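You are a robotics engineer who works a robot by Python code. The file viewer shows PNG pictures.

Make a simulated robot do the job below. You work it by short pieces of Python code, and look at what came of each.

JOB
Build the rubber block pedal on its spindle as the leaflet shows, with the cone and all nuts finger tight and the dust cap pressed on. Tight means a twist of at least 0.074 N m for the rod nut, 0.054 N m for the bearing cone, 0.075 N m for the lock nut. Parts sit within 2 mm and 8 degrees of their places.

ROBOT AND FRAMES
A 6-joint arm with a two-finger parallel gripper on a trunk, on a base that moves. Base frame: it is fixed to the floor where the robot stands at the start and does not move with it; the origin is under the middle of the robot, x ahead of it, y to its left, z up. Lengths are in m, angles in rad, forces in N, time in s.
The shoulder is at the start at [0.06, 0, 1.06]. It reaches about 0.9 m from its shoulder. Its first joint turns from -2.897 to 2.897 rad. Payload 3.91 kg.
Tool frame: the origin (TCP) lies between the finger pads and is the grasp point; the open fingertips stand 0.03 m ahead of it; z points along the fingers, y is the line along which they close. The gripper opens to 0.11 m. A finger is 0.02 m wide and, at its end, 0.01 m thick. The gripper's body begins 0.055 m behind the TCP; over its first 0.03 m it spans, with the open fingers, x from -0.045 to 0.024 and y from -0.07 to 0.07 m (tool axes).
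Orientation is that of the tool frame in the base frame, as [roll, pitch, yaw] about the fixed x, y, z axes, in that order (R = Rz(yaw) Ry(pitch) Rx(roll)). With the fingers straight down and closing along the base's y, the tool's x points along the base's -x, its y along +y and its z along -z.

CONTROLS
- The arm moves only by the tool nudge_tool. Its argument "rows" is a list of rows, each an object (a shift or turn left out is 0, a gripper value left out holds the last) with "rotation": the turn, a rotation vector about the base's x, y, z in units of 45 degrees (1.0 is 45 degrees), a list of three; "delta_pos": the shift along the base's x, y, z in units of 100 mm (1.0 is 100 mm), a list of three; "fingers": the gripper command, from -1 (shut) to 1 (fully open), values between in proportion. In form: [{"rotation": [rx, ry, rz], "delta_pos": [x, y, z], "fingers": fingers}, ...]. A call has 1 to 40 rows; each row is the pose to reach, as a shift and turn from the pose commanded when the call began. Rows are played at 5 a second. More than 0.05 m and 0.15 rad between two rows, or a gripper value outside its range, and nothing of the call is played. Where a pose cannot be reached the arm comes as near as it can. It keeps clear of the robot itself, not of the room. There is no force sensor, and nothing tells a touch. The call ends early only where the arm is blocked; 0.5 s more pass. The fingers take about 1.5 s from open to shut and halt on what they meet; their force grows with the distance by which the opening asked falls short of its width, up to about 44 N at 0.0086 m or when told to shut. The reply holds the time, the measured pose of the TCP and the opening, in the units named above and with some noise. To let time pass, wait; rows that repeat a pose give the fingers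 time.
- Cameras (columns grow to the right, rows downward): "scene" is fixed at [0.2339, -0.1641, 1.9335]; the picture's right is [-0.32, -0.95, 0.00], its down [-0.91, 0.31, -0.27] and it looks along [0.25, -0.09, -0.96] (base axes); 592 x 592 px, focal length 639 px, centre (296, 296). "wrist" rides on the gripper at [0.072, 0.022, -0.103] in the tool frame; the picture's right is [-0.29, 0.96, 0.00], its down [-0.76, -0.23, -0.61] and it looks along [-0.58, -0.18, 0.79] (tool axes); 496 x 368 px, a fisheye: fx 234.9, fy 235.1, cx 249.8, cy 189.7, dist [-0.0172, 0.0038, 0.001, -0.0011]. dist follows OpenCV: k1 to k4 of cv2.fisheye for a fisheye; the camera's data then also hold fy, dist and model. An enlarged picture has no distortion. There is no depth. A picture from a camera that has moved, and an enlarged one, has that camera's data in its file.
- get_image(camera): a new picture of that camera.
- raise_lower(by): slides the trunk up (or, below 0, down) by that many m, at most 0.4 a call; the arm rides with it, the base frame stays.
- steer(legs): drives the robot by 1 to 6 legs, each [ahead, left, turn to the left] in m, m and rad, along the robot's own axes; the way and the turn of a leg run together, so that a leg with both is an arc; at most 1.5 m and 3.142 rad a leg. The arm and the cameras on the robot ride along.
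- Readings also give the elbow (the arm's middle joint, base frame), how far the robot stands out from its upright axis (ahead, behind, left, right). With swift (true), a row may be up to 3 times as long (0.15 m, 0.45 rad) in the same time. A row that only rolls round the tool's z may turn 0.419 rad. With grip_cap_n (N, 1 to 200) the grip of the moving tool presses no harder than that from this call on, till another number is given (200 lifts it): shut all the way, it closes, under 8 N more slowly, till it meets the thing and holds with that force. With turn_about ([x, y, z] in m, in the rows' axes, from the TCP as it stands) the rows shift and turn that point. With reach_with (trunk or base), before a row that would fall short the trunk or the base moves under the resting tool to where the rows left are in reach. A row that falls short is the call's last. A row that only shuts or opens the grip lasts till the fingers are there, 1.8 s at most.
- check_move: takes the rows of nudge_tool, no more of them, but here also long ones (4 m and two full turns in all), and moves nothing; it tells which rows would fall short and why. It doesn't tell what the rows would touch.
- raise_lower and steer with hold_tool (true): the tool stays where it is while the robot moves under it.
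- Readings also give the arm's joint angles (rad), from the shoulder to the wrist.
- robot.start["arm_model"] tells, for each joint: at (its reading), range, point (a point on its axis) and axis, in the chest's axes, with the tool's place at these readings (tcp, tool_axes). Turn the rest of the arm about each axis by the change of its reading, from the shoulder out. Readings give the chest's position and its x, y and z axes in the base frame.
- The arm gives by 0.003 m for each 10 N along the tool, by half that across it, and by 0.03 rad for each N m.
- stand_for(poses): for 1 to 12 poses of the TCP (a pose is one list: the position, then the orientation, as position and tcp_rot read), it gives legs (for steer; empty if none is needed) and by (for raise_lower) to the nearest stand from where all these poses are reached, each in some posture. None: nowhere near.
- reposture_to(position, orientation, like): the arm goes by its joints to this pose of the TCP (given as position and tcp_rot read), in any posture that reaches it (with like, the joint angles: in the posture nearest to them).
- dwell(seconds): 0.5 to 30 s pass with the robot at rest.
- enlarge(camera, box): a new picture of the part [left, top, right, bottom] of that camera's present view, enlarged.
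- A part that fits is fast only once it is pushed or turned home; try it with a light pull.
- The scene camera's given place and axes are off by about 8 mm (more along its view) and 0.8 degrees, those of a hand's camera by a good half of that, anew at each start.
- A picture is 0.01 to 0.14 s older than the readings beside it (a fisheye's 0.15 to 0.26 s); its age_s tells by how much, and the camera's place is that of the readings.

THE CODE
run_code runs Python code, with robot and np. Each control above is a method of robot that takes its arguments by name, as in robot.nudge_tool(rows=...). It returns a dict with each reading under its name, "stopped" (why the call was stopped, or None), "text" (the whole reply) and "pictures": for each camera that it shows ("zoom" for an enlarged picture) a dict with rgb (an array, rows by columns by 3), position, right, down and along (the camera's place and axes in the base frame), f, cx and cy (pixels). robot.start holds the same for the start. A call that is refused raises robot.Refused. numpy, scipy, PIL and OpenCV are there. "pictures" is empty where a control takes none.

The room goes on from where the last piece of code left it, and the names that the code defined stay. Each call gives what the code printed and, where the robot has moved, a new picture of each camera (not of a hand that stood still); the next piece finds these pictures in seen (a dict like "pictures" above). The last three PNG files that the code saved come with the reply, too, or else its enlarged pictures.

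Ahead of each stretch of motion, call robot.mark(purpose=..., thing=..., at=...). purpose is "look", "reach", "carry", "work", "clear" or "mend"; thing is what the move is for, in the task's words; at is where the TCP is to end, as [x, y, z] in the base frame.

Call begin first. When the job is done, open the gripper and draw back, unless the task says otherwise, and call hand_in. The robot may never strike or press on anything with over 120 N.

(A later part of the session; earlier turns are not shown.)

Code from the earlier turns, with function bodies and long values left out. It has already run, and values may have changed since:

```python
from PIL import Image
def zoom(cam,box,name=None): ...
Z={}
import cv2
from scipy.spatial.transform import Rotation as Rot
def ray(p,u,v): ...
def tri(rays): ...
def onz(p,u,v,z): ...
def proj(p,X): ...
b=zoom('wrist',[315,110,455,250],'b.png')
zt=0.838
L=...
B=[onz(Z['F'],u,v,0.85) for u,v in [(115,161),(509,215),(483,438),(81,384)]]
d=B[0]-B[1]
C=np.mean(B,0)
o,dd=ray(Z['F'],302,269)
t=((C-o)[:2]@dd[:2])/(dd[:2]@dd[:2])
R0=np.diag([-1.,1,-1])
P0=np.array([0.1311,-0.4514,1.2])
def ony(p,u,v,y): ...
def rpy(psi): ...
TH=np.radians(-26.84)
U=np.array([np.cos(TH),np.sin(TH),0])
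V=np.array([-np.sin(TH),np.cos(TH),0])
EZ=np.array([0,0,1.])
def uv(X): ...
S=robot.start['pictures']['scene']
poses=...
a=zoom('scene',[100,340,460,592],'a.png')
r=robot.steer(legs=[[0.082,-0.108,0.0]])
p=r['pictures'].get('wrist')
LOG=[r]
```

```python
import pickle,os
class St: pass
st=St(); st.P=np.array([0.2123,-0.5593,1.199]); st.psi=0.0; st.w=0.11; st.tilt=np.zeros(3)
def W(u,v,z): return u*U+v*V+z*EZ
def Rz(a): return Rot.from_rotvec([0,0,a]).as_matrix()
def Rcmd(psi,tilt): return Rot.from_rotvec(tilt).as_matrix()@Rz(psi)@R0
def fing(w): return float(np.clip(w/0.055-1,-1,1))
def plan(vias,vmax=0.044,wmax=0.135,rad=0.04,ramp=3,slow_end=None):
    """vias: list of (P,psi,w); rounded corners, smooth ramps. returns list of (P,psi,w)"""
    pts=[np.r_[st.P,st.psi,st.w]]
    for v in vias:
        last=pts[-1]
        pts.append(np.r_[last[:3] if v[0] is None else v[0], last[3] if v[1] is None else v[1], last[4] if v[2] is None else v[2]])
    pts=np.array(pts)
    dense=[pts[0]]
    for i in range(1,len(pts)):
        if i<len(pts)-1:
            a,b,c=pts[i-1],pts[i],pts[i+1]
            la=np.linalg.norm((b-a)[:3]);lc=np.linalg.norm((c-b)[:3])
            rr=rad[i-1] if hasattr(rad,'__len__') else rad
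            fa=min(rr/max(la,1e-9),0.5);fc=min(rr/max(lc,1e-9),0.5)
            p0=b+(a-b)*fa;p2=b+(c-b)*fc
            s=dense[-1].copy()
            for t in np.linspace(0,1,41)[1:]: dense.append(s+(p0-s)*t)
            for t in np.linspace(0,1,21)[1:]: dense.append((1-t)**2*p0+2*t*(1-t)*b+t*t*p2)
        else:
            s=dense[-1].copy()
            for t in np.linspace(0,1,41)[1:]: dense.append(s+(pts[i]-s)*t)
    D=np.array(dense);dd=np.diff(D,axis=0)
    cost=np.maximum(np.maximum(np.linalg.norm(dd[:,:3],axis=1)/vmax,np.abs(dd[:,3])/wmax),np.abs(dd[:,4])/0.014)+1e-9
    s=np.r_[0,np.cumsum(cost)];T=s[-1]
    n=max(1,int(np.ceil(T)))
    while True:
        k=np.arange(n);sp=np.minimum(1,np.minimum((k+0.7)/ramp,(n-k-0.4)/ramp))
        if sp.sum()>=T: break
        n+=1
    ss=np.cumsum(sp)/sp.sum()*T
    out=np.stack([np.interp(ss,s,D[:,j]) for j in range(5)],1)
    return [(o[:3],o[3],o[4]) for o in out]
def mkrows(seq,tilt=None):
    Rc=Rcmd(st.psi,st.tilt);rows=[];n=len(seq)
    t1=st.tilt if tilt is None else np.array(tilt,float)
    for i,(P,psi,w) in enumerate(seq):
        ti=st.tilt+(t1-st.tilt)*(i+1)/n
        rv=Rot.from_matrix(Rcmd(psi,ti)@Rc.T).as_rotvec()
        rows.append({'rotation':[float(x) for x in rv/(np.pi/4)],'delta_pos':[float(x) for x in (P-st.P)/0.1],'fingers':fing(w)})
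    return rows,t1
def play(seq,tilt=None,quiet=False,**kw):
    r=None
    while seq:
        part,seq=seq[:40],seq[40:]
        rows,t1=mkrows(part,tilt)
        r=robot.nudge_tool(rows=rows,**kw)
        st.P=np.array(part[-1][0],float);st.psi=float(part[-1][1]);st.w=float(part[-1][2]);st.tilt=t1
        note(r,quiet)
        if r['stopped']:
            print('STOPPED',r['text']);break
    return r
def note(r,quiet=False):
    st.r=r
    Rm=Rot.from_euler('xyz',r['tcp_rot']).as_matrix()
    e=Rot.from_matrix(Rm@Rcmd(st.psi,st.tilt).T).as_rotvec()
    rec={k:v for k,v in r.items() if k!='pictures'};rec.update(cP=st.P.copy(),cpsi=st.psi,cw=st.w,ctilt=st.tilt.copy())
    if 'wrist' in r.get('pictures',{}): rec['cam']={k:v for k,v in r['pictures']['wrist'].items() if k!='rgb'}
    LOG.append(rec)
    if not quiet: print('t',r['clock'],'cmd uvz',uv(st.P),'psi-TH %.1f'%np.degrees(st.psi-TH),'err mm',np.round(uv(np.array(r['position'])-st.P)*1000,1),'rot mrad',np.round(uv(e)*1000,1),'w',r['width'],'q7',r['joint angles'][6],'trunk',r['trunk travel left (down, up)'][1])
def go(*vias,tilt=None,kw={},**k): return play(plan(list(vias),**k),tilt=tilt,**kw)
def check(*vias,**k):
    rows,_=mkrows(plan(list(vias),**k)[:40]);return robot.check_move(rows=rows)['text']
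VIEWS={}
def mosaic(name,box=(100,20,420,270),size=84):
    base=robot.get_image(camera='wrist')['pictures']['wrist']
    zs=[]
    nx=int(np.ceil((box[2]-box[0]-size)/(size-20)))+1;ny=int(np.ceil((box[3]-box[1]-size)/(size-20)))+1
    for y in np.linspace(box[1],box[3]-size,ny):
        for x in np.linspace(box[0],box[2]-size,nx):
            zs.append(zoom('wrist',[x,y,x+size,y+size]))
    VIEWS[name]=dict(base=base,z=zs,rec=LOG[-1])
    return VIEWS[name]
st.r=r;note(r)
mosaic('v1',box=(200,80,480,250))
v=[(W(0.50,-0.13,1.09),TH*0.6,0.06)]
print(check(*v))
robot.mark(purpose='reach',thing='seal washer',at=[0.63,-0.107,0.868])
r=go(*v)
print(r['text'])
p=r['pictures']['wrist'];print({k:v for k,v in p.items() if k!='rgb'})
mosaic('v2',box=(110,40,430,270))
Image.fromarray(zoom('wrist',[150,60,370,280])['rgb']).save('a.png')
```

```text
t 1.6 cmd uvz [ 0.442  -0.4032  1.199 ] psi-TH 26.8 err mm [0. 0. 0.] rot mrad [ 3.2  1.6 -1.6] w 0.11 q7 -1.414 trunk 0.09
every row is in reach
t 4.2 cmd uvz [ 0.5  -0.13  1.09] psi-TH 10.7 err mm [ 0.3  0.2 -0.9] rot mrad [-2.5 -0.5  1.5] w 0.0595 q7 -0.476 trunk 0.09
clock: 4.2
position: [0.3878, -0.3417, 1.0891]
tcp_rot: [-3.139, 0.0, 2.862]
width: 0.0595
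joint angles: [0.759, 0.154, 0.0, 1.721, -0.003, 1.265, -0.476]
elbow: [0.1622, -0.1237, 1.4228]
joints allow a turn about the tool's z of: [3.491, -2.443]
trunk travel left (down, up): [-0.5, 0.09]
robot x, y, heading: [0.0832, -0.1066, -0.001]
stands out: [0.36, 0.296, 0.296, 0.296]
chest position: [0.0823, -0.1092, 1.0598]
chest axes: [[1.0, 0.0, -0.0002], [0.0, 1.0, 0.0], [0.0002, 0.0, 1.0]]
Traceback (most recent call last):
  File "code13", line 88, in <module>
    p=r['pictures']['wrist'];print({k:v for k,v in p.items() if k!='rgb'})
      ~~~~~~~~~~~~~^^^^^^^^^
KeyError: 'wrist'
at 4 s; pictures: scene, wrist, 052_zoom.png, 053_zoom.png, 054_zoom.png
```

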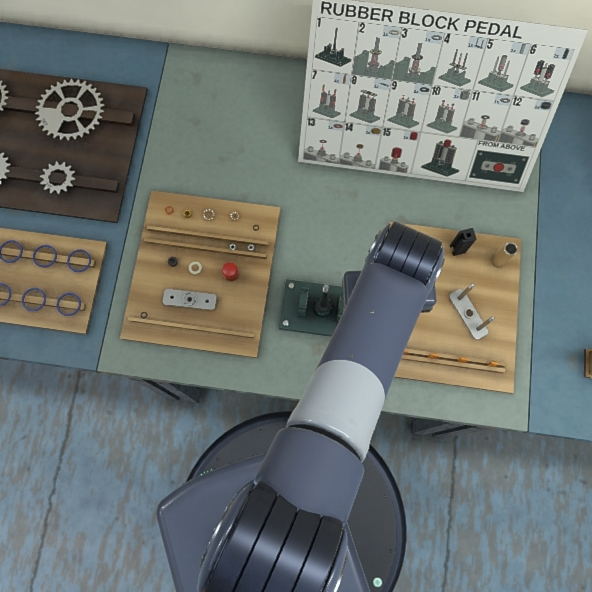

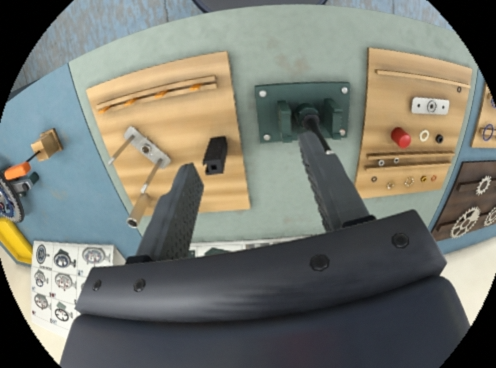

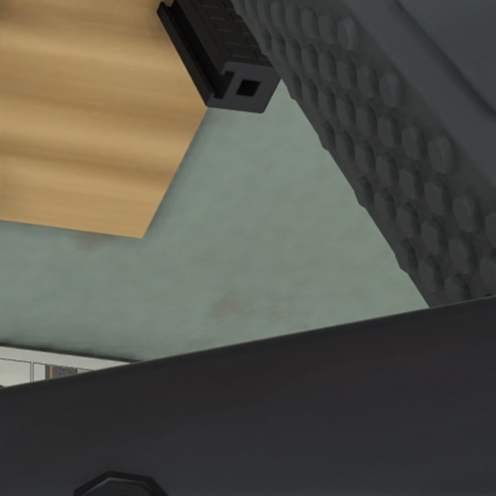

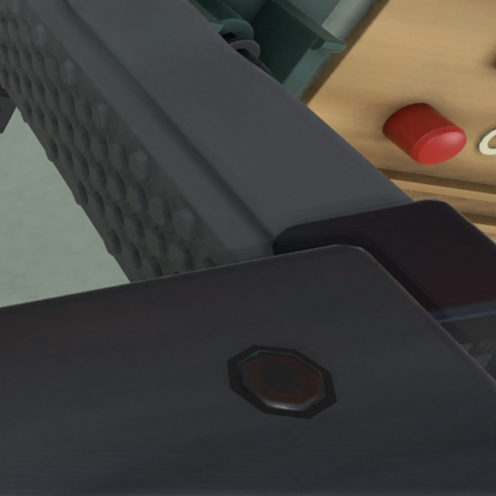

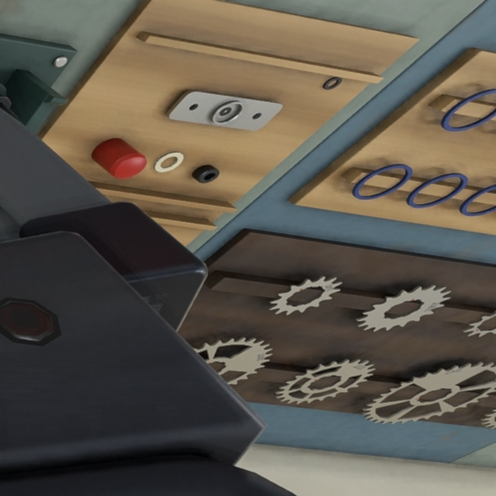

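```python
mosaic('v2',box=(80,50,470,250))
print({k:v for k,v in VIEWS['v2']['base'].items() if k!='rgb'})
def allpics(view): return view['z']+[view['base']] if isinstance(view,dict) and 'z' in view else (view if isinstance(view,list) else [view])
def sample(view,X):
    """colour of 3D points X[...,3] from best picture in view"""
    sh=X.shape[:-1];out=np.zeros(sh+(3,),np.float32);best=np.full(sh,-1e9,np.float32)
    for p in allpics(view):
        q=proj(p,X);h,w=p['rgb'].shape[:2]
        m=np.minimum(np.minimum(q[...,0],w-q[...,0]),np.minimum(q[...,1],h-q[...,1]))
        sc=np.where((m>1.5)&((X-p['position'])@p['along']>0),m+(-1000 if p.get('model')=='fisheye' else 0)+(p['f'] if p.get('prio') else 0),-1e10)
        sel=sc>best
        if sel.any():
            im=cv2.remap(p['rgb'].astype(np.float32),(q[...,0]-0.5).astype(np.float32),(q[...,1]-0.5).astype(np.float32),cv2.INTER_LINEAR)
            out[sel]=im[sel];best[sel]=sc[sel]
    return out
def ortho(view,c,half=0.02,n=400,gain=1.0,grid=True):
    """c=(u,v,z); picture: u up, v to the left"""
    t=(np.arange(n)+0.5-n/2)/(n/2)*half
    X=W(c[0],c[1],c[2])[None,None]-t[None,:,None]*V-t[:,None,None]*U
    im=sample(view,X)
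    if gain!=1: im=255*(im/255)**(1/gain)
    im=np.clip(im,0,255).astype(np.uint8).copy()
    if grid:
        step=0.005 if half<0.03 else (0.01 if half<0.07 else 0.05)
        for ax in (0,1):
            for g in np.arange(np.ceil((c[ax]-half)/step),np.floor((c[ax]+half)/step)+1)*step:
                q=int(round(n/2-(g-c[ax])/half*n/2-0.5))
                if ax==0: cv2.line(im,(0,q),(8,q),(255,255,0),1);cv2.putText(im,'%.0f'%(g*1000),(10,q+4),0,0.35,(255,255,0),1)
                else: cv2.line(im,(q,n-8),(q,n),(255,255,0),1);cv2.putText(im,'%.0f'%(g*1000),(q-12,n-10),0,0.35,(255,255,0),1)
    return im
def save(name,*ims,cols=None):
    cols=cols or len(ims);ims=list(ims)
    while len(ims)%cols: ims.append(np.zeros_like(ims[0]))
    Image.fromarray(np.vstack([np.hstack(ims[i:i+cols]) for i in range(0,len(ims),cols)])).save(name)
SC=[Z[k] for k in ['L1','L2','L3','R1','R2','R3','F']]
VIEWS['scene']=dict(base=S,z=SC)
VIEWS['v0']=dict(base=robot.start['pictures']['wrist'],z=[Z['W1'],Z['W2'],Z['W3']])
save('a.png',ortho(VIEWS['scene'],(0.6,0.18,0.838),0.14,560),ortho(VIEWS['v2'],(0.6,0.18,0.838),0.14,560))
save('b.png',ortho(VIEWS['scene'],(0.6,-0.28,0.838),0.14,560),ortho(VIEWS['v2'],(0.6,-0.28,0.838),0.14,560))
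Image.fromarray(zoom('wrist',[250,70,360,180])['rgb']).save('c.png')
```

```text
{'position': array([ 0.3235, -0.301 ,  1.1927]), 'right': array([ 0.5442,  0.8389, -0.0042]), 'down': array([ 0.6673, -0.4299,  0.6082]), 'along': array([ 0.5083, -0.3337, -0.7938]), 'f': 234.9, 'cx': 249.8, 'cy': 189.7, 'fy': 235.1, 'dist': array([-0.0172,  0.0038,  0.001 , -0.0011]), 'model': 'fisheye', 'age_s': 0.194}
at 4 s; pictures: a.png, b.png, c.png
```

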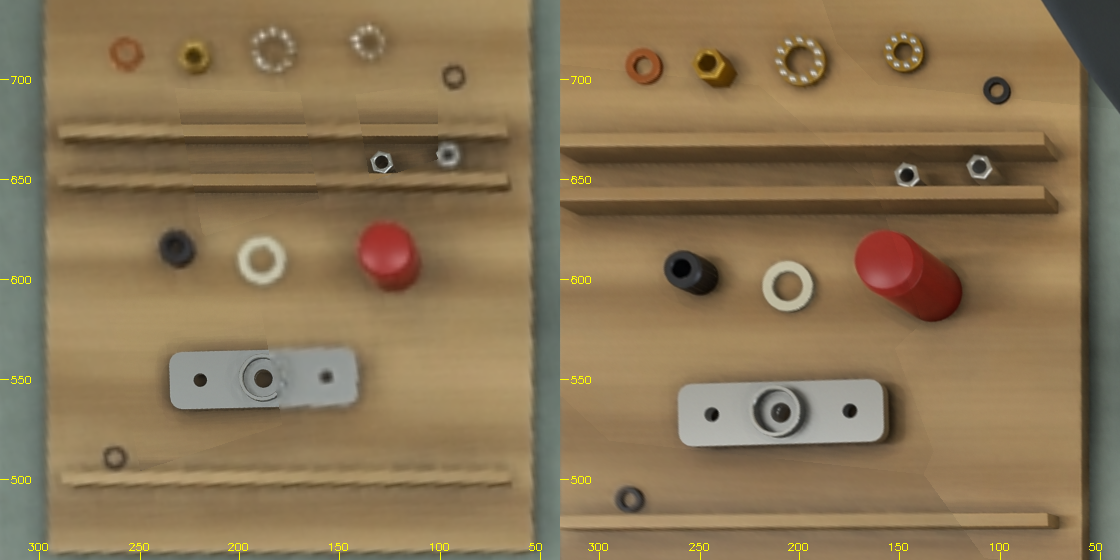

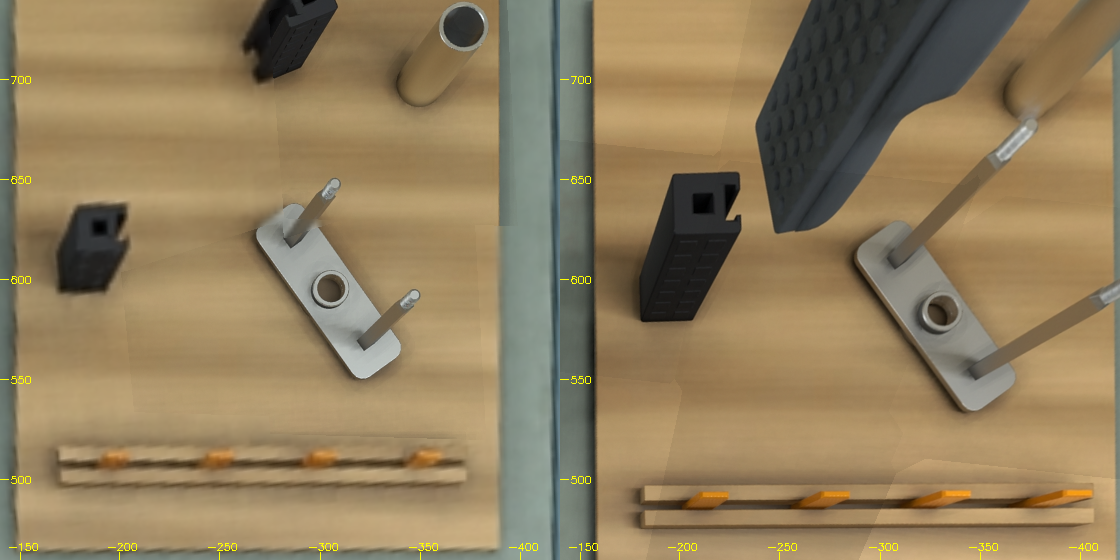

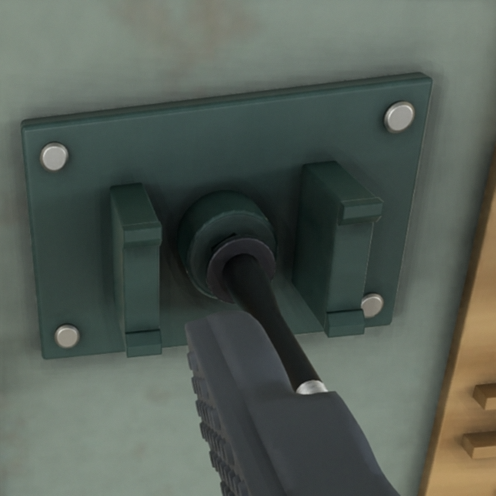

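```python
from scipy.optimize import least_squares
from scipy.ndimage import gaussian_filter1d
def sample(view,X):
    sh=X.shape[:-1];out=np.zeros(sh+(3,),np.float32);best=np.full(sh,-1e9,np.float32)
    pics=allpics(view)
    for p in pics:
        q=proj(p,X);h,w=p['rgb'].shape[:2]
        m=np.minimum(np.minimum(q[...,0],w-q[...,0]),np.minimum(q[...,1],h-q[...,1]))
        isbase=isinstance(view,dict) and p is view.get('base')
        sc=np.where((m>1.5)&((X-p['position'])@p['along']>0),m+(-1000 if isbase else 0)+p.get('prio',0),-1e10)
        sel=sc>best
        if sel.any():
            im=cv2.remap(p['rgb'].astype(np.float32),(q[...,0]-0.5).astype(np.float32),(q[...,1]-0.5).astype(np.float32),cv2.INTER_LINEAR)
            out[sel]=im[sel];best[sel]=sc[sel]
    return out
save('a.png',*[ortho(VIEWS[k],(0.59,0.18,0.867),0.13,500) for k in ['scene','v2','v1']])
save('b.png',*[ortho(VIEWS[k],(0.59,-0.27,0.867),0.13,500) for k in ['scene','v2','v1','v0']],cols=2)
save('c.png',*[ortho(VIEWS[k],(0.555,-0.045,0.875),0.08,400) for k in ['scene','v2','v1','v0']],cols=2)
```

```text
at 4 s; pictures: a.png, b.png, c.png
```

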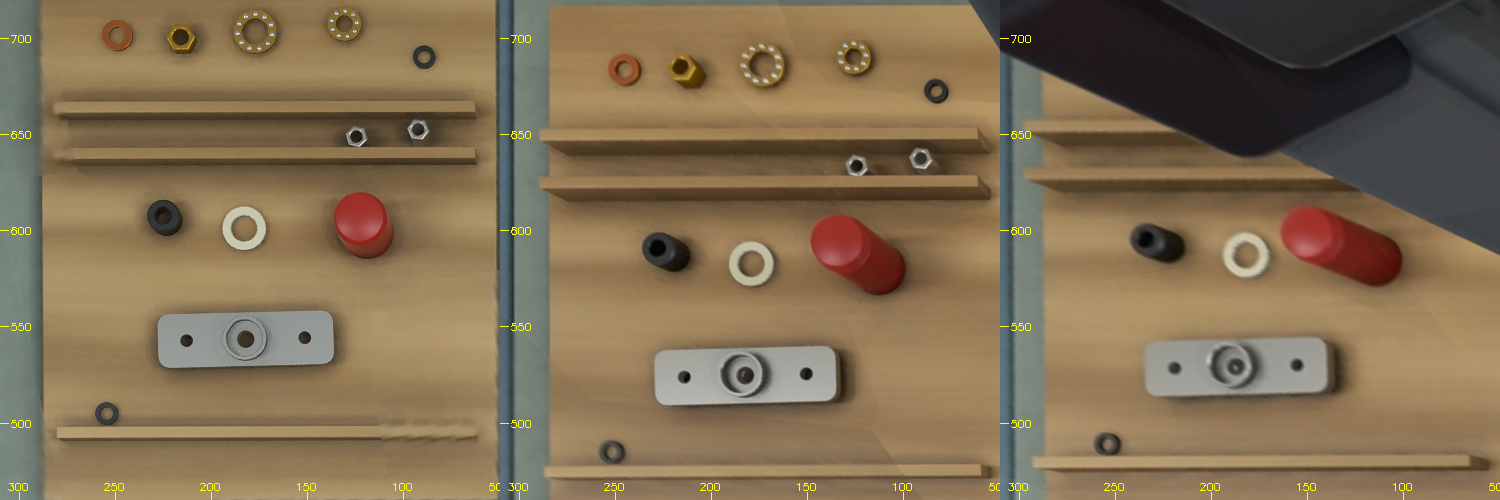

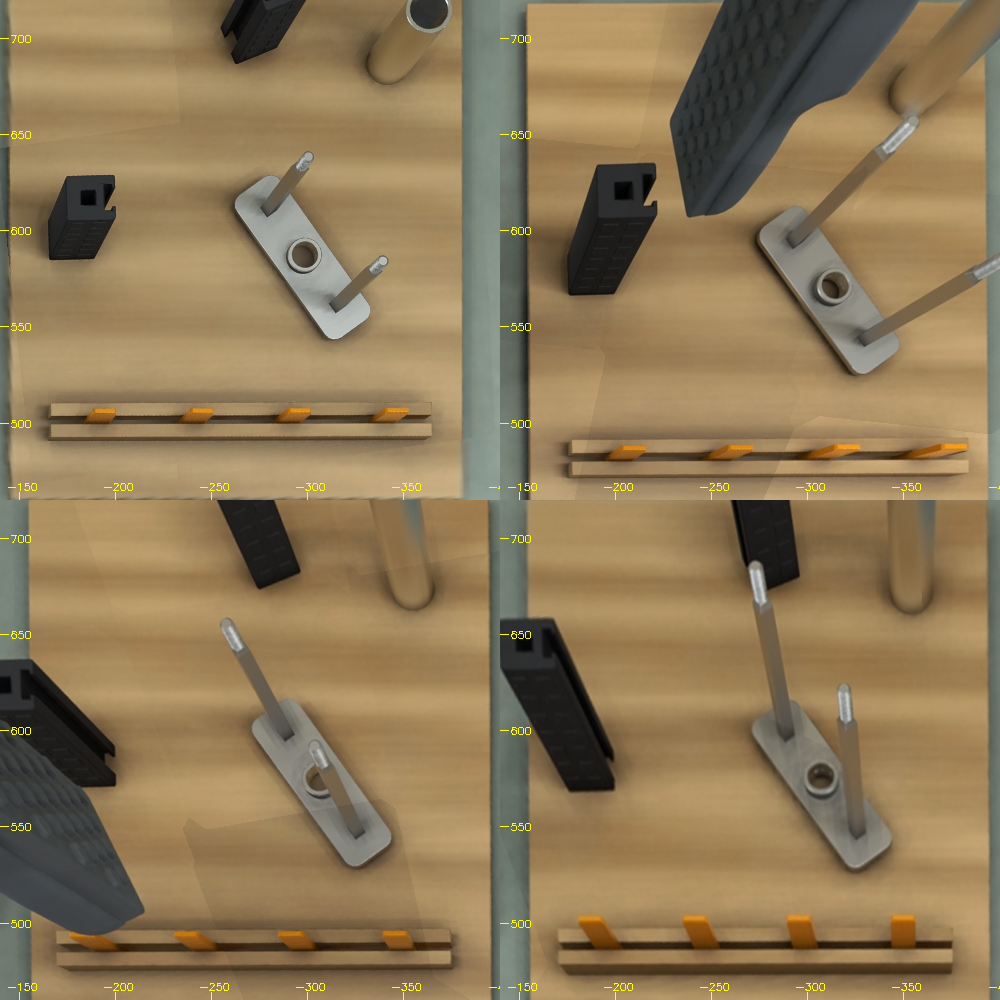

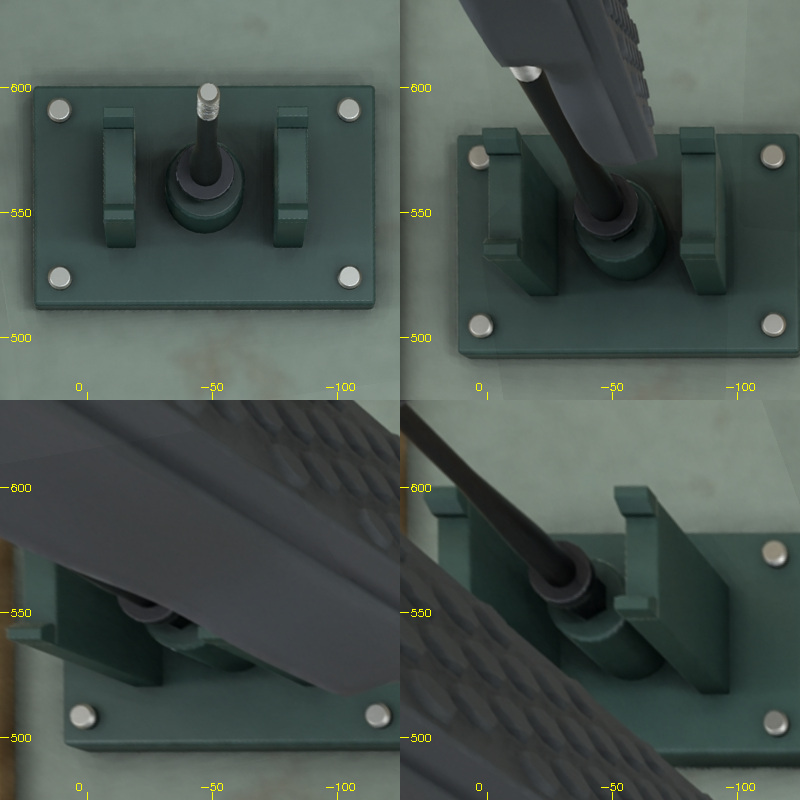

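```python
r=go((W(0.535,0.02,1.09),TH*0.85,0.045),(W(0.58,0.172,0.975),TH,0.034),rad=0.06)
mosaic('v3',box=(60,20,400,260))
save('a.png',ortho(VIEWS['v3'],(0.59,0.18,0.87),0.13,700))
Image.fromarray(zoom('wrist',[190,90,310,210])['rgb']).save('b.png')
```

```text
t 7.5 cmd uvz [0.58  0.172 0.975] psi-TH 0.0 err mm [1.4 1.6 1.2] rot mrad [-0.6 -0.   2.9] w 0.0345 q7 0.466 trunk 0.09
at 8 s; pictures: scene, wrist, a.png, b.png
```

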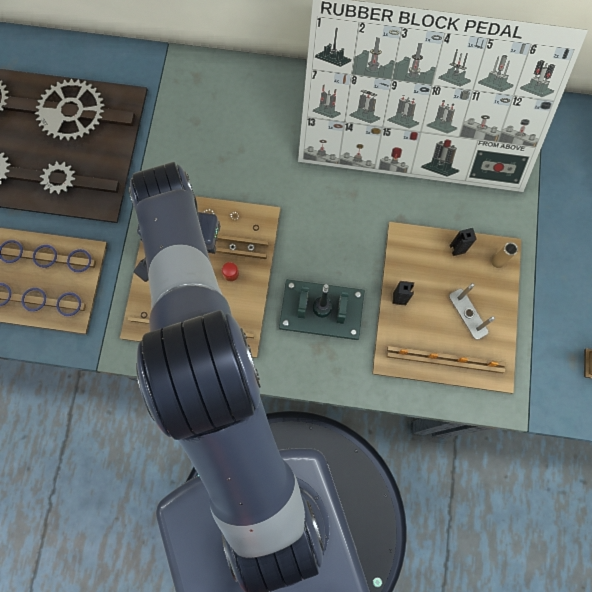

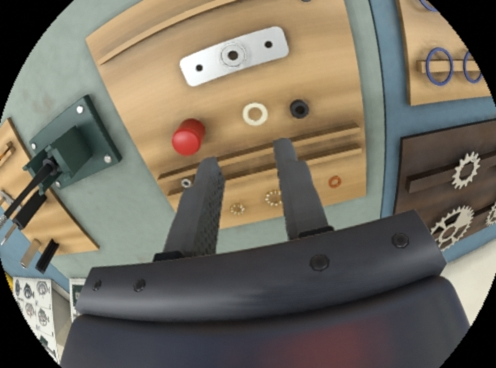

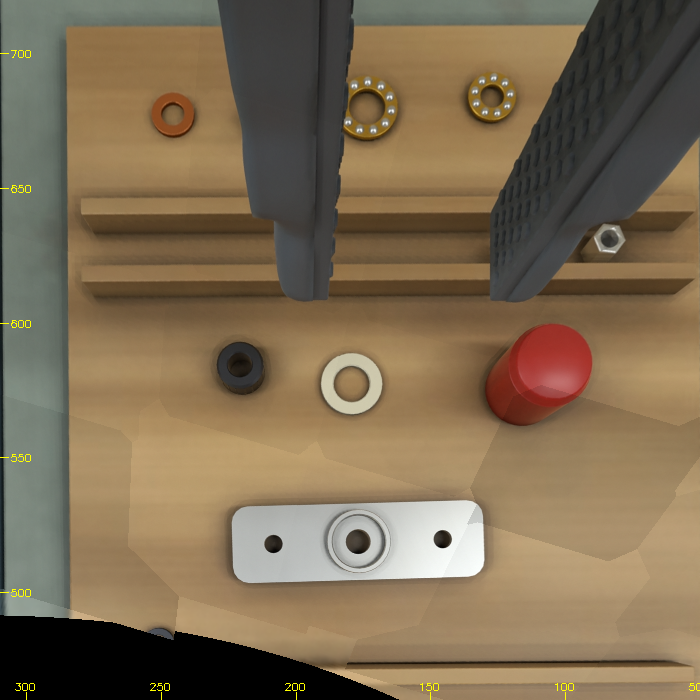

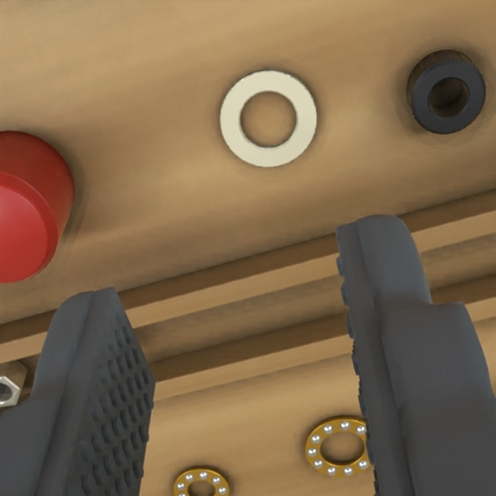

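```python
DBG=[]
def fitc(view,c,r,dr=0.0012,arc=(0,360),pol=0,fixr=False,iters=3,dbg=True,sig=0.00012,label=''):
    """circle in horizontal plane z=c[2]; arc angles: 0 = +u, 90 = +v"""
    c=np.array(c,float);r0=r
    for it in range(iters):
        a=np.radians(np.linspace(arc[0],arc[1],90,endpoint=False));d=dr if it==0 else max(dr*0.5,0.0004) if dr>0.0004 else dr
        rs=np.arange(-d-0.0004,d+0.0004,0.00003)+r
        D=np.cos(a)[:,None]*U+np.sin(a)[:,None]*V
        X=W(*c)[None,None]+rs[None,:,None]*D[:,None,:]
        im=sample(view,X);im=gaussian_filter1d(im,0.8,axis=0)
        g=gaussian_filter1d(im,sig/0.00003,axis=1,order=1)
        m=np.linalg.norm(g,axis=2) if pol==0 else np.maximum(pol*g.sum(2),0)
        m[:,np.abs(rs-r)>d]=0
        k=m.argmax(1);wt=m.max(1);rr=rs[k]
        P=np.stack([c[0]+rr*np.cos(a),c[1]+rr*np.sin(a)],1)
        wt=np.sqrt(np.clip(wt/np.median(wt),0,1))
        f=lambda x:(np.hypot(P[:,0]-x[0],P[:,1]-x[1])-(r0 if fixr else x[2]))*1000
        s=least_squares(lambda x:f(x)*wt,[c[0],c[1],r],loss='soft_l1',f_scale=0.1,x_scale=0.001)
        s=least_squares(lambda x:f(x)*wt,s.x,loss='cauchy',f_scale=0.08,x_scale=0.001)
        c[:2]=s.x[:2];r=r0 if fixr else s.x[2];res=f(s.x)
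    inl=np.mean(np.abs(res)<0.12)
    if dbg:
        half=max(r*1.6,0.006);n=200;im=ortho(view,c,half,n,gain=1.4,grid=False)
        for (pu,pv),e in zip(P[::2],res[::2]):
            x=int(n/2-(pv-c[1])/half*n/2);y=int(n/2-(pu-c[0])/half*n/2)
            if 0<=x<n and 0<=y<n: im[y,x]=(0,255,0) if abs(e)<0.12 else (255,0,0)
        cv2.putText(im,label,(2,12),0,0.4,(255,255,0),1);DBG.append(im)
    return c,r,inl
OBS={}
def obs(vn,name,c,r,dr=0.0012,sg=None,rec=True,**k):
    view=VIEWS[vn];c,r,inl=fitc(view,c,r,dr,label=vn+' '+name,**k)
    p=view['base'];d=W(*c)-p['position'];dist=np.linalg.norm(d);d/=dist
    Rc=camR(p)
    if rec: OBS[(vn,name)]=(Rc.T@d,sg or 0.0004)
    print(vn,name,np.round(c*1000,2),'D %.2f'%(2000*r),'inl %.2f'%inl)
    return c,r
def camR(p):
    M=np.stack([p['right'],p['down'],p['along']],1);u_,_,vt=np.linalg.svd(M);return u_@vt
def flush(name='dbg.png',cols=6):
    global DBG
    if DBG: save(name,*DBG,cols=min(cols,len(DBG)))
    DBG=[]
def px(c,half,n,x,y): return (c[0]-(y-n/2)/(n/2)*half,c[1]-(x-n/2)/(n/2)*half,c[2])
A=((0.59,0.18,0.867),0.13,500)
for vn,pts in {'scene':dict(felt=(244,228),copper=(117,35),cageL=(255,31),cageS=(344,24),swA=(424,57),swB=(107,413),hL=(186.5,340),hR=(305,337.5)),
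 'v2':dict(felt=(251,263),copper=(124,69),cageL=(263,65),cageS=(353,57),swA=(436,91),swB=(112,452),hL=(184,377),hR=(306,374)),
 'v1':dict(felt=(246,255),swB=(107,443),hL=(174.5,368),hR=(297,365))}.items():
    for k,q in pts.items():
        rr=dict(felt=0.0113,copper=0.0078,cageL=0.0112,cageS=0.0086,swA=0.0059,swB=0.0059,hL=0.0032,hR=0.0032)[k]
        obs(vn,k,px(*A,*q),rr,sg=0.00015 if vn=='scene' else (0.0005 if vn=='v2' else 0.0008))
A=((0.59,0.18,0.87),0.13,700)
for k,q in dict(felt=(351,383),copper=(173,114),cageS=(492,96),hL=(273,544),hR=(443,539)).items():
    rr=dict(felt=0.0113,copper=0.0078,cageL=0.0112,cageS=0.0086,swA=0.0059,swB=0.0059,hL=0.0032,hR=0.0032)[k]
    obs('v3',k,px(*A,*q),rr)
flush()
save('c.png',ortho(VIEWS['v3'],(0.54,-0.054,0.875),0.08,500,gain=1.4))
```

```text
scene felt [601.27 183.03 867.  ] D 22.56 inl 0.98
scene copper [701.73 249.15 867.  ] D 15.88 inl 0.63
scene cageL [703.56 177.35 867.  ] D 22.43 inl 0.81
scene cageS [707.54 130.91 867.  ] D 17.46 inl 0.72
scene swA [690.26  89.38 867.  ] D 12.16 inl 0.76
scene swB [504.85 254.44 867.  ] D 12.10 inl 0.79
scene hL [542.86 212.96 867.  ] D 6.54 inl 1.00
scene hR [544.38 151.5  867.  ] D 6.55 inl 1.00
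v2 felt [582.83 179.35 867.  ] D 22.98 inl 0.93
v2 copper [684.07 245.77 867.  ] D 15.92 inl 0.56
v2 cageL [686.32 173.34 867.  ] D 22.27 inl 0.43
v2 cageS [689.95 125.57 867.  ] D 16.70 inl 0.50
v2 swA [672.55  83.13 867.  ] D 12.90 inl 0.53
v2 swB [484.72 251.55 867.  ] D 13.18 inl 0.32
v2 hL [523.89 214.2  867.  ] D 6.63 inl 0.86
v2 hR [525.57 150.75 867.  ] D 6.56 inl 0.86
v1 felt [587.43 182.14 867.  ] D 23.23 inl 0.56
v1 swB [489.21 254.07 867.  ] D 13.64 inl 0.21
v1 hL [528.47 219.13 867.  ] D 6.42 inl 0.56
v1 hR [530.3  155.49 867.  ] D 6.20 inl 0.44
v3 felt [577.49 179.38 870.  ] D 22.69 inl 1.00
v3 copper [677.68 245.79 870.  ] D 15.81 inl 0.97
v3 cageS [684.22 127.21 870.  ] D 17.68 inl 0.68
v3 hL [517.94 208.42 870.  ] D 6.74 inl 1.00
v3 hR [519.73 145.55 870.  ] D 6.74 inl 1.00
at 8 s; pictures: dbg.png, c.png
```

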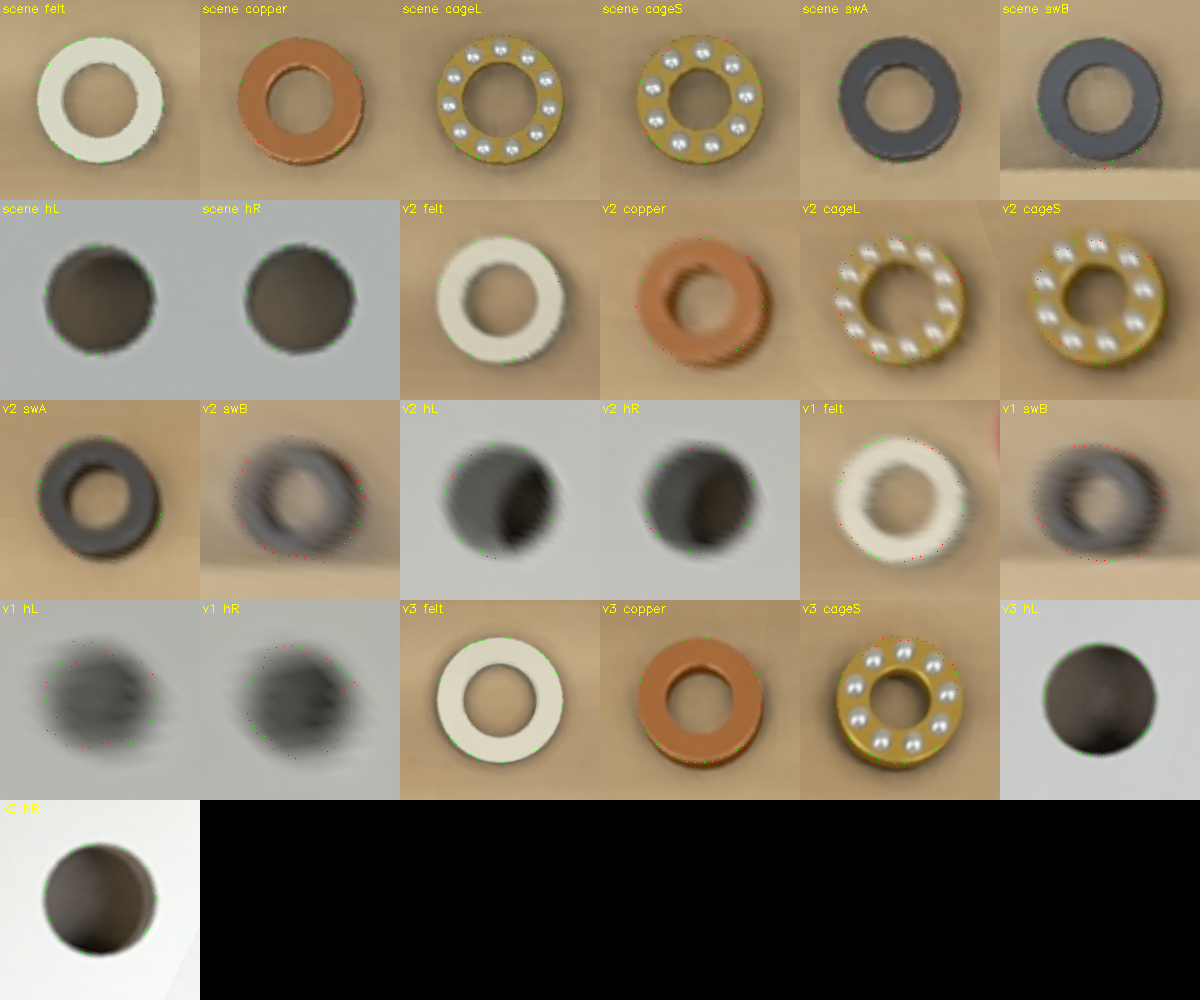

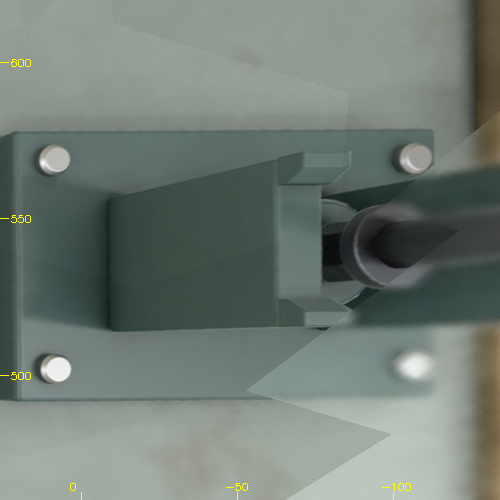

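```python
VIEWS['v3']['z']+= [zoom('wrist',[10,110,94,194]),zoom('wrist',[0,160,84,244]),zoom('wrist',[200,0,284,84]),zoom('wrist',[264,0,348,84])]
A=((0.555,-0.045,0.875),0.08,400)
for vn,pts in {'scene':dict(bFL=(59,110),bFR=(349,109),bNL=(59,277),bNR=(349,277)),'v2':dict(bFR=(373,156),bNL=(81,325),bNR=(373,324)),'v1':dict(bNL=(82,316),bNR=(377,314)),'v0':dict(bFR=(374,152),bNR=(375,322))}.items():
    for k,q in pts.items(): obs(vn,k,px(*A,*q),0.0037,dr=0.0008,pol=-1,sg=0.00015 if vn=='scene' else (0.0005 if vn=='v2' else 0.001))
A=((0.54,-0.054,0.875),0.08,500)
for k,q in dict(bFL=(53,159),bNL=(55,369),bFR=(412,157),bNR=(412,367)).items(): obs('v3',k,px(*A,*q),0.0037,dr=0.0008,pol=-1,sg=0.0006 if k[2]=='L' else 0.0015)
A=((0.59,-0.27,0.867),0.13,500)
for vn,q in {'scene':(304.5,254.5),'v2':(334,286),'v0':(321,276)}.items(): obs(vn,'boss',px(*A,*q),0.0085,dr=0.0007,sg=0.0003 if vn=='scene' else 0.001)
def manual(vn,name,c,sg):
    p=VIEWS[vn]['base'];d=W(*c)-p['position'];d/=np.linalg.norm(d);OBS[(vn,name)]=(camR(p).T@d,sg)
for vn,q in {'scene':(87.5,197),'v2':(123,191),'v1':(5,185),'v0':(24,143)}.items(): manual(vn,'blkA',px(*A,*q),0.0004 if vn=='scene' else 0.0012)
for vn,q in {'scene':(308,157),'v2':(413,121),'v1':(226,124),'v0':(255,67)}.items(): manual(vn,'rodF',px(*A,*q),0.0004 if vn=='scene' else 0.0015)
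for vn,q in {'scene':(383.5,261),'v1':(314,246),'v0':(344,189)}.items(): manual(vn,'rodN',px(*A,*q),0.0004 if vn=='scene' else 0.0015)
obs('scene','tip',px((0.555,-0.045,0.875),0.08,400,208.5,91.5),0.0035,dr=0.0006,pol=-1,sg=0.0002)
obs('scene','flange',px((0.555,-0.045,0.875),0.08,400,205,171),0.0112,dr=0.0006,sg=0.0003)
obs('v2','flange',px((0.555,-0.045,0.875),0.08,400,205.5,204),0.0124,dr=0.0008,sg=0.0008)
obs('v0','flange',px((0.555,-0.045,0.875),0.08,400,160,171),0.0122,dr=0.0008,sg=0.001)
flush()
CAL={}
def BA(sp=0.0006,sr=0.002,extra=None,verbose=True,skip=()):
    O={k:v for k,v in OBS.items() if k not in skip}
    cnt={}
    for vn,k in O: cnt[k]=cnt.get(k,0)+1
    O={k:v for k,v in O.items() if cnt[k[1]]>1}
    vs=sorted({k[0] for k in O}-{'scene'});ps=sorted({k[1] for k in O})
    base={vn:(np.array(VIEWS[vn]['base']['position']),camR(VIEWS[vn]['base'])) for vn in vs+['scene']}
    X0=[CAL['pts'][k] if k in CAL.get('pts',{}) else tri([(base[vn][0],base[vn][1]@O[(vn,kk)][0]) for vn,kk in O if kk==k])[0] for k in ps]
    x0=np.r_[np.zeros(12+6*len(vs)),np.ravel(X0)]
    def poses(x):
        out={};p,R=base['scene'];out['scene']=(p+R@x[6:9],R@Rot.from_rotvec(x[9:12]).as_matrix())
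        Rh=Rot.from_rotvec(x[3:6]).as_matrix()
        for i,vn in enumerate(vs):
            p,R=base[vn];n=x[12+6*i:18+6*i];Rn=Rot.from_rotvec(n[3:]).as_matrix()
            tcp=p-R@CAMT
            out[vn]=(tcp+n[:3]+Rn@(R@(CAMT+x[:3])),Rn@R@Rh)
        return out
    keys=list(O);pi={k:i for i,k in enumerate(ps)}
    def f(x,raw=False):
        ps_=poses(x);X=x[12+6*len(vs):].reshape(-1,3);res=[]
        for vn,k in keys:
            p,R=ps_[vn];d=R.T@(X[pi[k]]-p);d/=np.linalg.norm(d);res.append((d-O[(vn,k)][0])/(1 if raw else O[(vn,k)][1]))
        if raw: return np.array(res)
        pri=[x[:3]/0.004,x[3:6]/0.006,x[6:9]/0.008,x[9:12]/0.012]
        for i in range(len(vs)): pri+=[x[12+6*i:15+6*i]/sp,x[15+6*i:18+6*i]/sr]
        ex=extra({k:X[i] for k,i in pi.items()},x) if extra else []
        return np.concatenate([np.ravel(res)]+pri+[np.ravel(ex)])
    s=least_squares(f,x0,x_scale=0.001,loss='soft_l1',f_scale=2.0)
    cov=np.linalg.inv(s.jac.T@s.jac);sd=np.sqrt(np.diag(cov));x=s.x
    X=x[12+6*len(vs):].reshape(-1,3)
    CAL.update(h=x[:6].copy(),s=x[6:12].copy(),poses=poses(x),pts={k:X[i].copy() for k,i in pi.items()},noise={vn:x[12+6*i:18+6*i] for i,vn in enumerate(vs)})
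    if verbose:
        print('hand',x[:6]*1000,'+-',sd[:6]*1000);print('scene',x[6:12]*1000,'+-',sd[6:12]*1000)
        for vn in vs: print(vn,np.round(CAL['noise'][vn]*1000,2))
        for k,i in pi.items(): print(k,np.round(uv(X[i])*1000,2),'+-',np.round(sd[12+6*len(vs)+3*i:][:3]*1000,2))
        rr=np.linalg.norm(f(x,True),axis=1)
        print('bad',[(k,round(e*1000,2)) for k,e in zip(keys,rr) if e>2.5*O[k][1]],'cost',s.cost,len(keys))
# camera place in tool frame from the readings
for vn in ['v1','v2','v3']:
    p=VIEWS[vn]['base'];rec=VIEWS[vn]['rec'];Rm=Rot.from_euler('xyz',rec['tcp_rot']).as_matrix()
    print(Rm.T@(p['position']-rec['position']),(Rm.T@camR(p)).ravel())
RCT=Rm.T@camR(p)
CAMT=RCT.T@np.array([0.072,0.022,-0.103])
def ex1(P,x):
    b=[P[k] for k in ['bFL','bFR','bNL','bNR']]
    return [(b[i][2]-b[0][2])/0.0001 for i in (1,2,3)]+[(P['hL'][2]-P['hR'][2])/0.0001,(P['rodF'][2]-P['rodN'][2])/0.0002]+list((P['flange']-np.mean(b,0))[:2]/0.0001)
BA(extra=ex1)
```

```text
scene bFL [591.1   11.23 875.  ] D 7.90 inl 0.87
scene bFR [ 591.32 -104.75  875.  ] D 7.87 inl 0.91
scene bNL [524.16  10.95 875.  ] D 7.88 inl 0.81
scene bNR [ 524.42 -104.89  875.  ] D 7.83 inl 0.91
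v2 bFR [ 572.79 -114.17  875.  ] D 8.08 inl 1.00
v2 bNL [504.9    3.01 875.  ] D 8.11 inl 0.73
v2 bNR [ 505.36 -114.4   875.  ] D 7.99 inl 0.82
v1 bNL [508.65   2.86 875.  ] D 8.15 inl 0.63
v1 bNR [ 508.66 -115.68  875.  ] D 8.86 inl 0.58
v0 bFR [ 573.82 -114.83  875.  ] D 9.74 inl 0.76
v0 bNR [ 505.79 -115.31  875.  ] D 9.48 inl 0.74
v3 bFL [568.82   8.57 875.  ] D 9.54 inl 0.72
v3 bNL [501.78   7.19 875.  ] D 7.75 inl 1.00
v3 bFR [ 569.48 -106.69  875.  ] D 9.49 inl 0.86
v3 bNR [ 502.69 -106.82  875.  ] D 9.20 inl 0.66
scene boss [ 587.26 -298.36  867.  ] D 17.45 inl 0.69
v2 boss [ 570.86 -313.15  867.  ] D 16.41 inl 0.48
v0 boss [ 575.81 -306.78  867.  ] D 17.89 inl 0.51
scene tip [598.24 -48.51 875.  ] D 6.79 inl 1.00
scene flange [566.55 -47.19 875.  ] D 22.65 inl 0.68
v2 flange [553.15 -47.43 875.  ] D 25.30 inl 0.68
v0 flange [566.24 -28.96 875.  ] D 25.03 inl 0.50
[ 0.0719  0.021  -0.1014] [-0.2889 -0.7592 -0.5833  0.9573 -0.2276 -0.178   0.0023 -0.6098  0.7925]
[ 0.073   0.0211 -0.1037] [-0.2916 -0.7601 -0.5807  0.9565 -0.2306 -0.1784  0.0017 -0.6075  0.7943]
[ 0.0736  0.0218 -0.102 ] [-0.2893 -0.7619 -0.5795  0.9572 -0.2296 -0.1761  0.0011 -0.6057  0.7957]
hand [ 3.8993  0.17    3.4857 -3.4153  1.3915 -9.3933] +- [3.4818 3.5455 4.0456 2.7028 2.1471 2.9086]
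scene [ -0.4725   5.5578 -17.6388 -10.1393   1.5806 -11.7922] +- [4.6238 4.6179 5.1594 3.4185 3.1418 3.0006]
v0 [-0.   -0.49 -0.05 -1.31  0.42 -1.84]
v1 [ 0.03  0.36  0.03 -0.21  0.54  2.28]
v2 [-0.29  0.53  0.08  1.15 -1.93  1.22]
v3 [ 0.31 -0.42 -0.11 -0.48  0.48 -0.81]
bFL [575.21   8.08 870.82] +- [3.18 3.32 4.22]
bFR [ 576.97 -109.92  870.81] +- [3.11 3.26 4.22]
bNL [507.33   6.9  870.89] +- [3.3  3.47 4.22]
bNR [ 509.06 -110.83  870.8 ] +- [3.23 3.39 4.22]
blkA [ 582.34 -181.93  935.21] +- [3.06 3.16 4.28]
boss [ 571.99 -304.01  874.44] +- [3.1  3.19 4.37]
cageL [685.21 176.62 866.57] +- [3.22 3.31 4.32]
cageS [690.01 129.79 866.42] +- [3.12 3.24 4.27]
copper [682.7  249.18 865.7 ] +- [3.32 3.4  4.29]
felt [582.17 181.52 866.24] +- [3.34 3.49 4.24]
flange [542.14 -51.43 906.03] +- [3.2  3.35 4.23]
hL [521.77 210.   871.26] +- [3.48 3.64 4.22]
hR [524.03 148.26 871.26] +- [3.4  3.57 4.22]
rodF [ 596.82 -285.52  955.75] +- [3.03 3.06 4.29]
rodN [ 546.92 -322.52  955.74] +- [3.11 3.16 4.29]
swA [673.5   87.85 865.27] +- [3.13 3.23 4.31]
swB [484.28 253.12 864.93] +- [3.61 3.79 4.26]
bad [] cost 16.999790241272315 57
at 8 s; pictures: dbg.png
```

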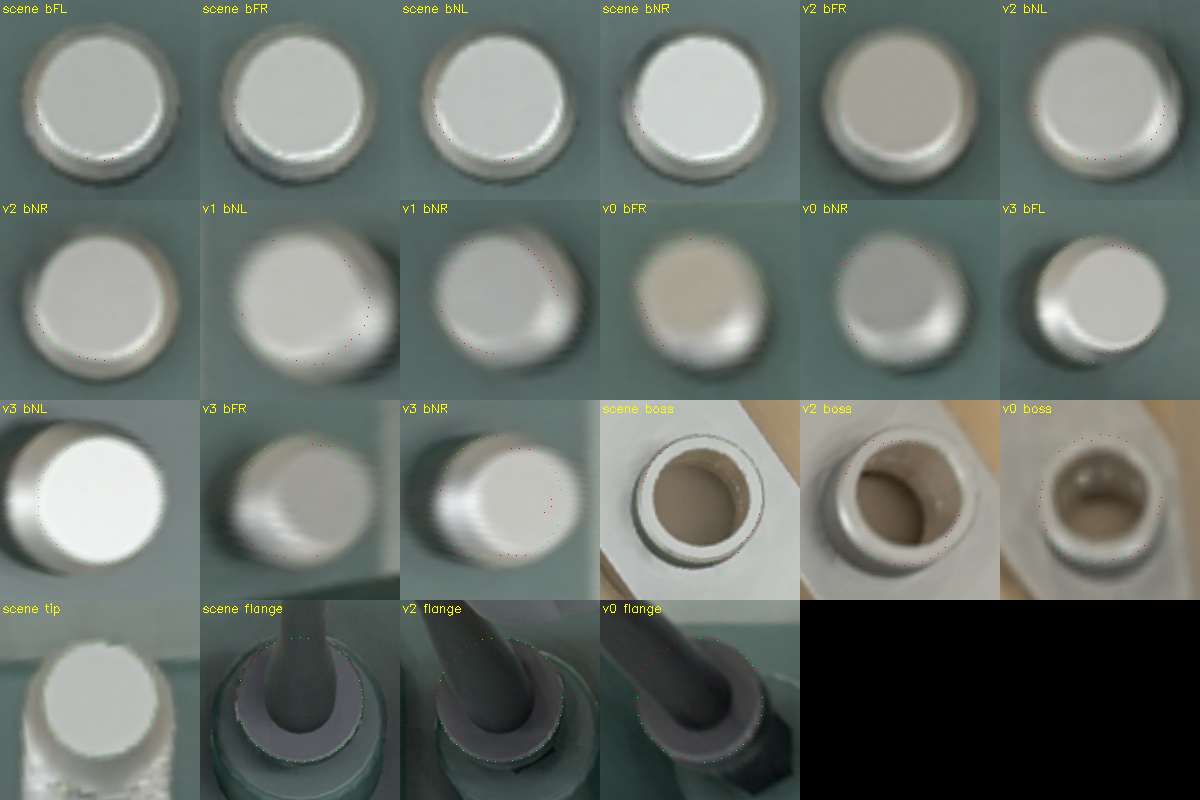

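```python
for vn in ['v1','v2','v3']:
    p=VIEWS[vn]['base'];rec=VIEWS[vn]['rec'];Rm=Rcmd(rec['cpsi'],rec['ctilt'])
    print(Rm.T@(p['position']-rec['cP']),(Rm.T@camR(p)).ravel())
def camview(view):
    """same pictures, expressed in the camera's own frame"""
    out=[]
    for p in allpics(view):
        q=dict(p);q.update(position=np.zeros(3),right=np.array([1.,0,0]),down=np.array([0,1.,0]),along=np.array([0,0,1.]));out.append(q)
    return dict(base=out[-1],z=out[:-1])
def persp(view,d,half=0.1,n=400,gain=1.5,up=np.array([0,1.,0])):
    """virtual pinhole in camera frame, looking along d"""
    d=np.array(d,float);d/=np.linalg.norm(d);r_=np.cross(up,d);r_/=np.linalg.norm(r_);dn=np.cross(d,r_)
    t=(np.arange(n)+0.5-n/2)/(n/2)*half
    X=d[None,None]+t[None,:,None]*r_+t[:,None,None]*dn
    im=sample(camview(view),X);im=np.clip(255*(im/255)**(1/gain),0,255).astype(np.uint8)
    return im,(lambda x,y:(lambda q:q/np.linalg.norm(q))(d+(x-n/2)/(n/2)*half*r_+(y-n/2)/(n/2)*half*dn))
def t2c(X): return RCT.T@np.array(X)-CAMT
VIEWS['v0']['z']+=[]
ims=[];FN={}
for sgn in (-1,1):
    for vn,w in [('v1',0.11),('v2',0.06),('v3',0.034)]:
        im,fn=persp(VIEWS[vn],t2c([0.003,sgn*(w/2+0.002),0.018]),0.12,450);ims.append(im);FN[(vn,sgn)]=fn
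save('a.png',*ims,cols=3)
```

```text
[ 0.0719  0.0208 -0.1015] [-0.2905 -0.7588 -0.583   0.9569 -0.231  -0.1761 -0.0011 -0.609   0.7932]
[ 0.0727  0.0214 -0.1027] [-0.2902 -0.7604 -0.581   0.957  -0.2279 -0.1796  0.0042 -0.6081  0.7938]
[ 0.0722  0.0233 -0.1032] [-0.2866 -0.7625 -0.58    0.958  -0.2271 -0.1749  0.0016 -0.6058  0.7956]
at 8 s; pictures: a.png
```

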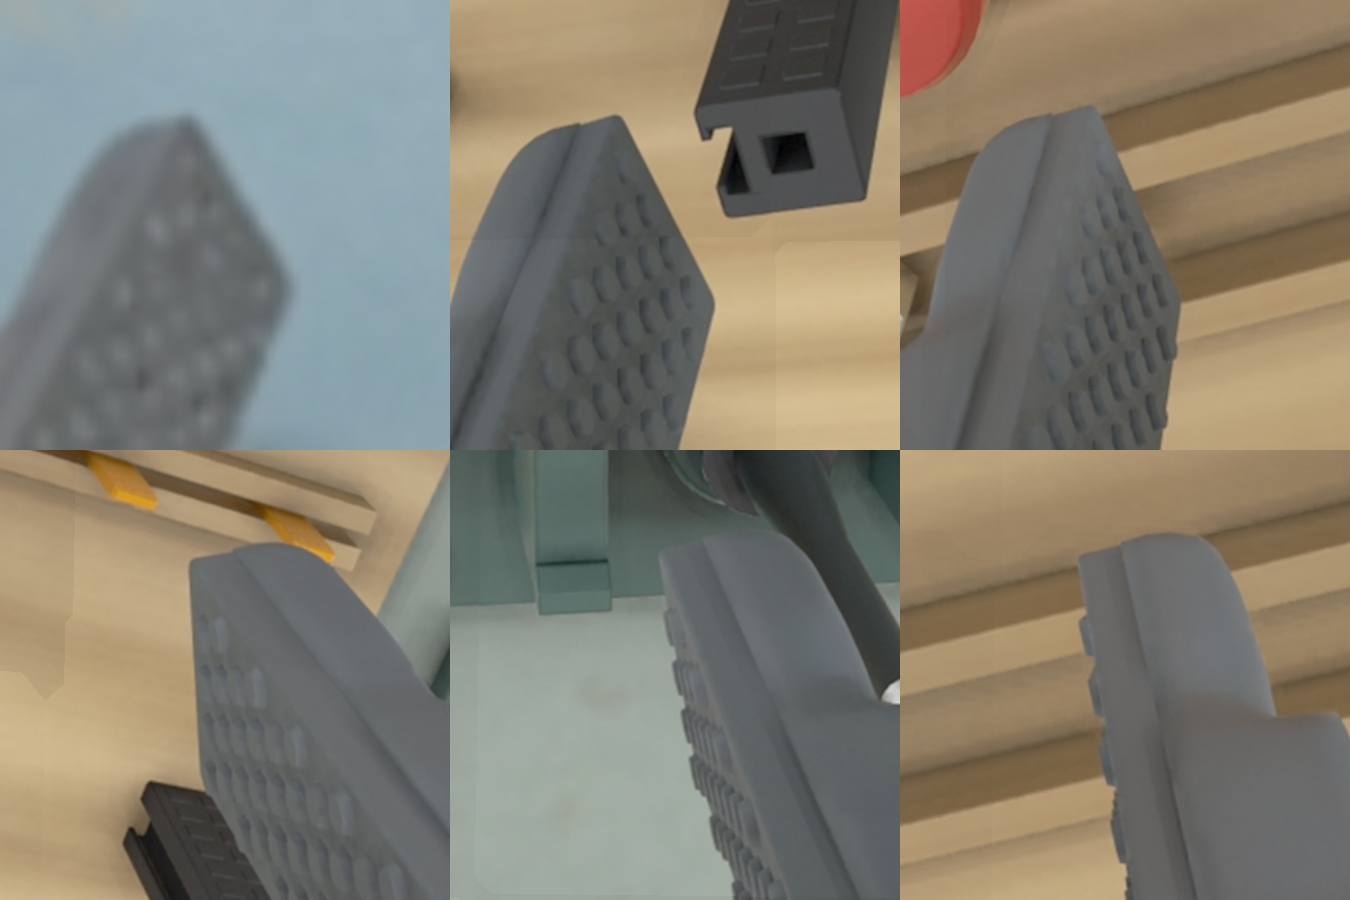

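```python
FO=[('v1',-1,0.11,1,(190,115),0.002),('v1',-1,0.11,-1,(293,288),0.002),('v2',-1,0.06,1,(169,116),0.0007),('v2',-1,0.06,-1,(264,306),0.0007),('v3',-1,0.034,1,(195,106),0.0007),('v3',-1,0.034,-1,(280,303),0.0007),
('v1',1,0.11,1,(190,110),0.0007),('v1',1,0.11,-1,(201,325),0.001),('v2',1,0.06,1,(209,103),0.0007),('v3',1,0.034,1,(179,106),0.0007)]
FOBS=[(s,w,sx,FN[(vn,s)](*q),sg) for vn,s,w,sx,q,sg in FO]
def toolcam(h):
    return RCT@(CAMT+h[:3]),RCT@Rot.from_rotvec(h[3:6]).as_matrix()
def fres(h,hw,dl,zt=0.03):
    p,R=toolcam(h);res=[]
    for s,w,sx,d,sg in FOBS:
        q=R.T@(np.array([sx*hw,s*(w/2+dl),zt])-p);res.append((q/np.linalg.norm(q)-d)/sg)
    return np.ravel(res)
s=least_squares(lambda x:np.r_[fres(x[:6],x[6],x[7]),(x[3:6]-CAL['h'][3:])/0.003],np.r_[CAL['h'],0.01,0],x_scale=0.001)
print(s.x*1000,np.sqrt(np.diag(np.linalg.inv(s.jac.T@s.jac)))*1000,s.cost)
print(toolcam(s.x[:6])[0]); print(np.round(s.fun,1))
```

```text
[-1.048  -3.6817  8.8165  0.7923 15.7078 -3.0852  9.6188  1.6516] [0.3918 0.4137 0.425  2.8711 2.5991 1.1813 0.0571 0.1029] 327.9662321331113
[ 0.07    0.0203 -0.0938]
[ -3.2   1.3  -1.2  -3.2   1.3  -1.1   9.2  -3.1   1.9   8.4  -3.5   1.6  -8.1   1.9  -1.   -7.2   2.3  -0.7   6.   -0.5  -2.5   3.7   0.2  -1.4 -13.6   2.
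   3.3   5.6  -0.5  -0.7   1.4   4.8   2.1]
at 8 s; pictures: none, as the robot has not moved
```

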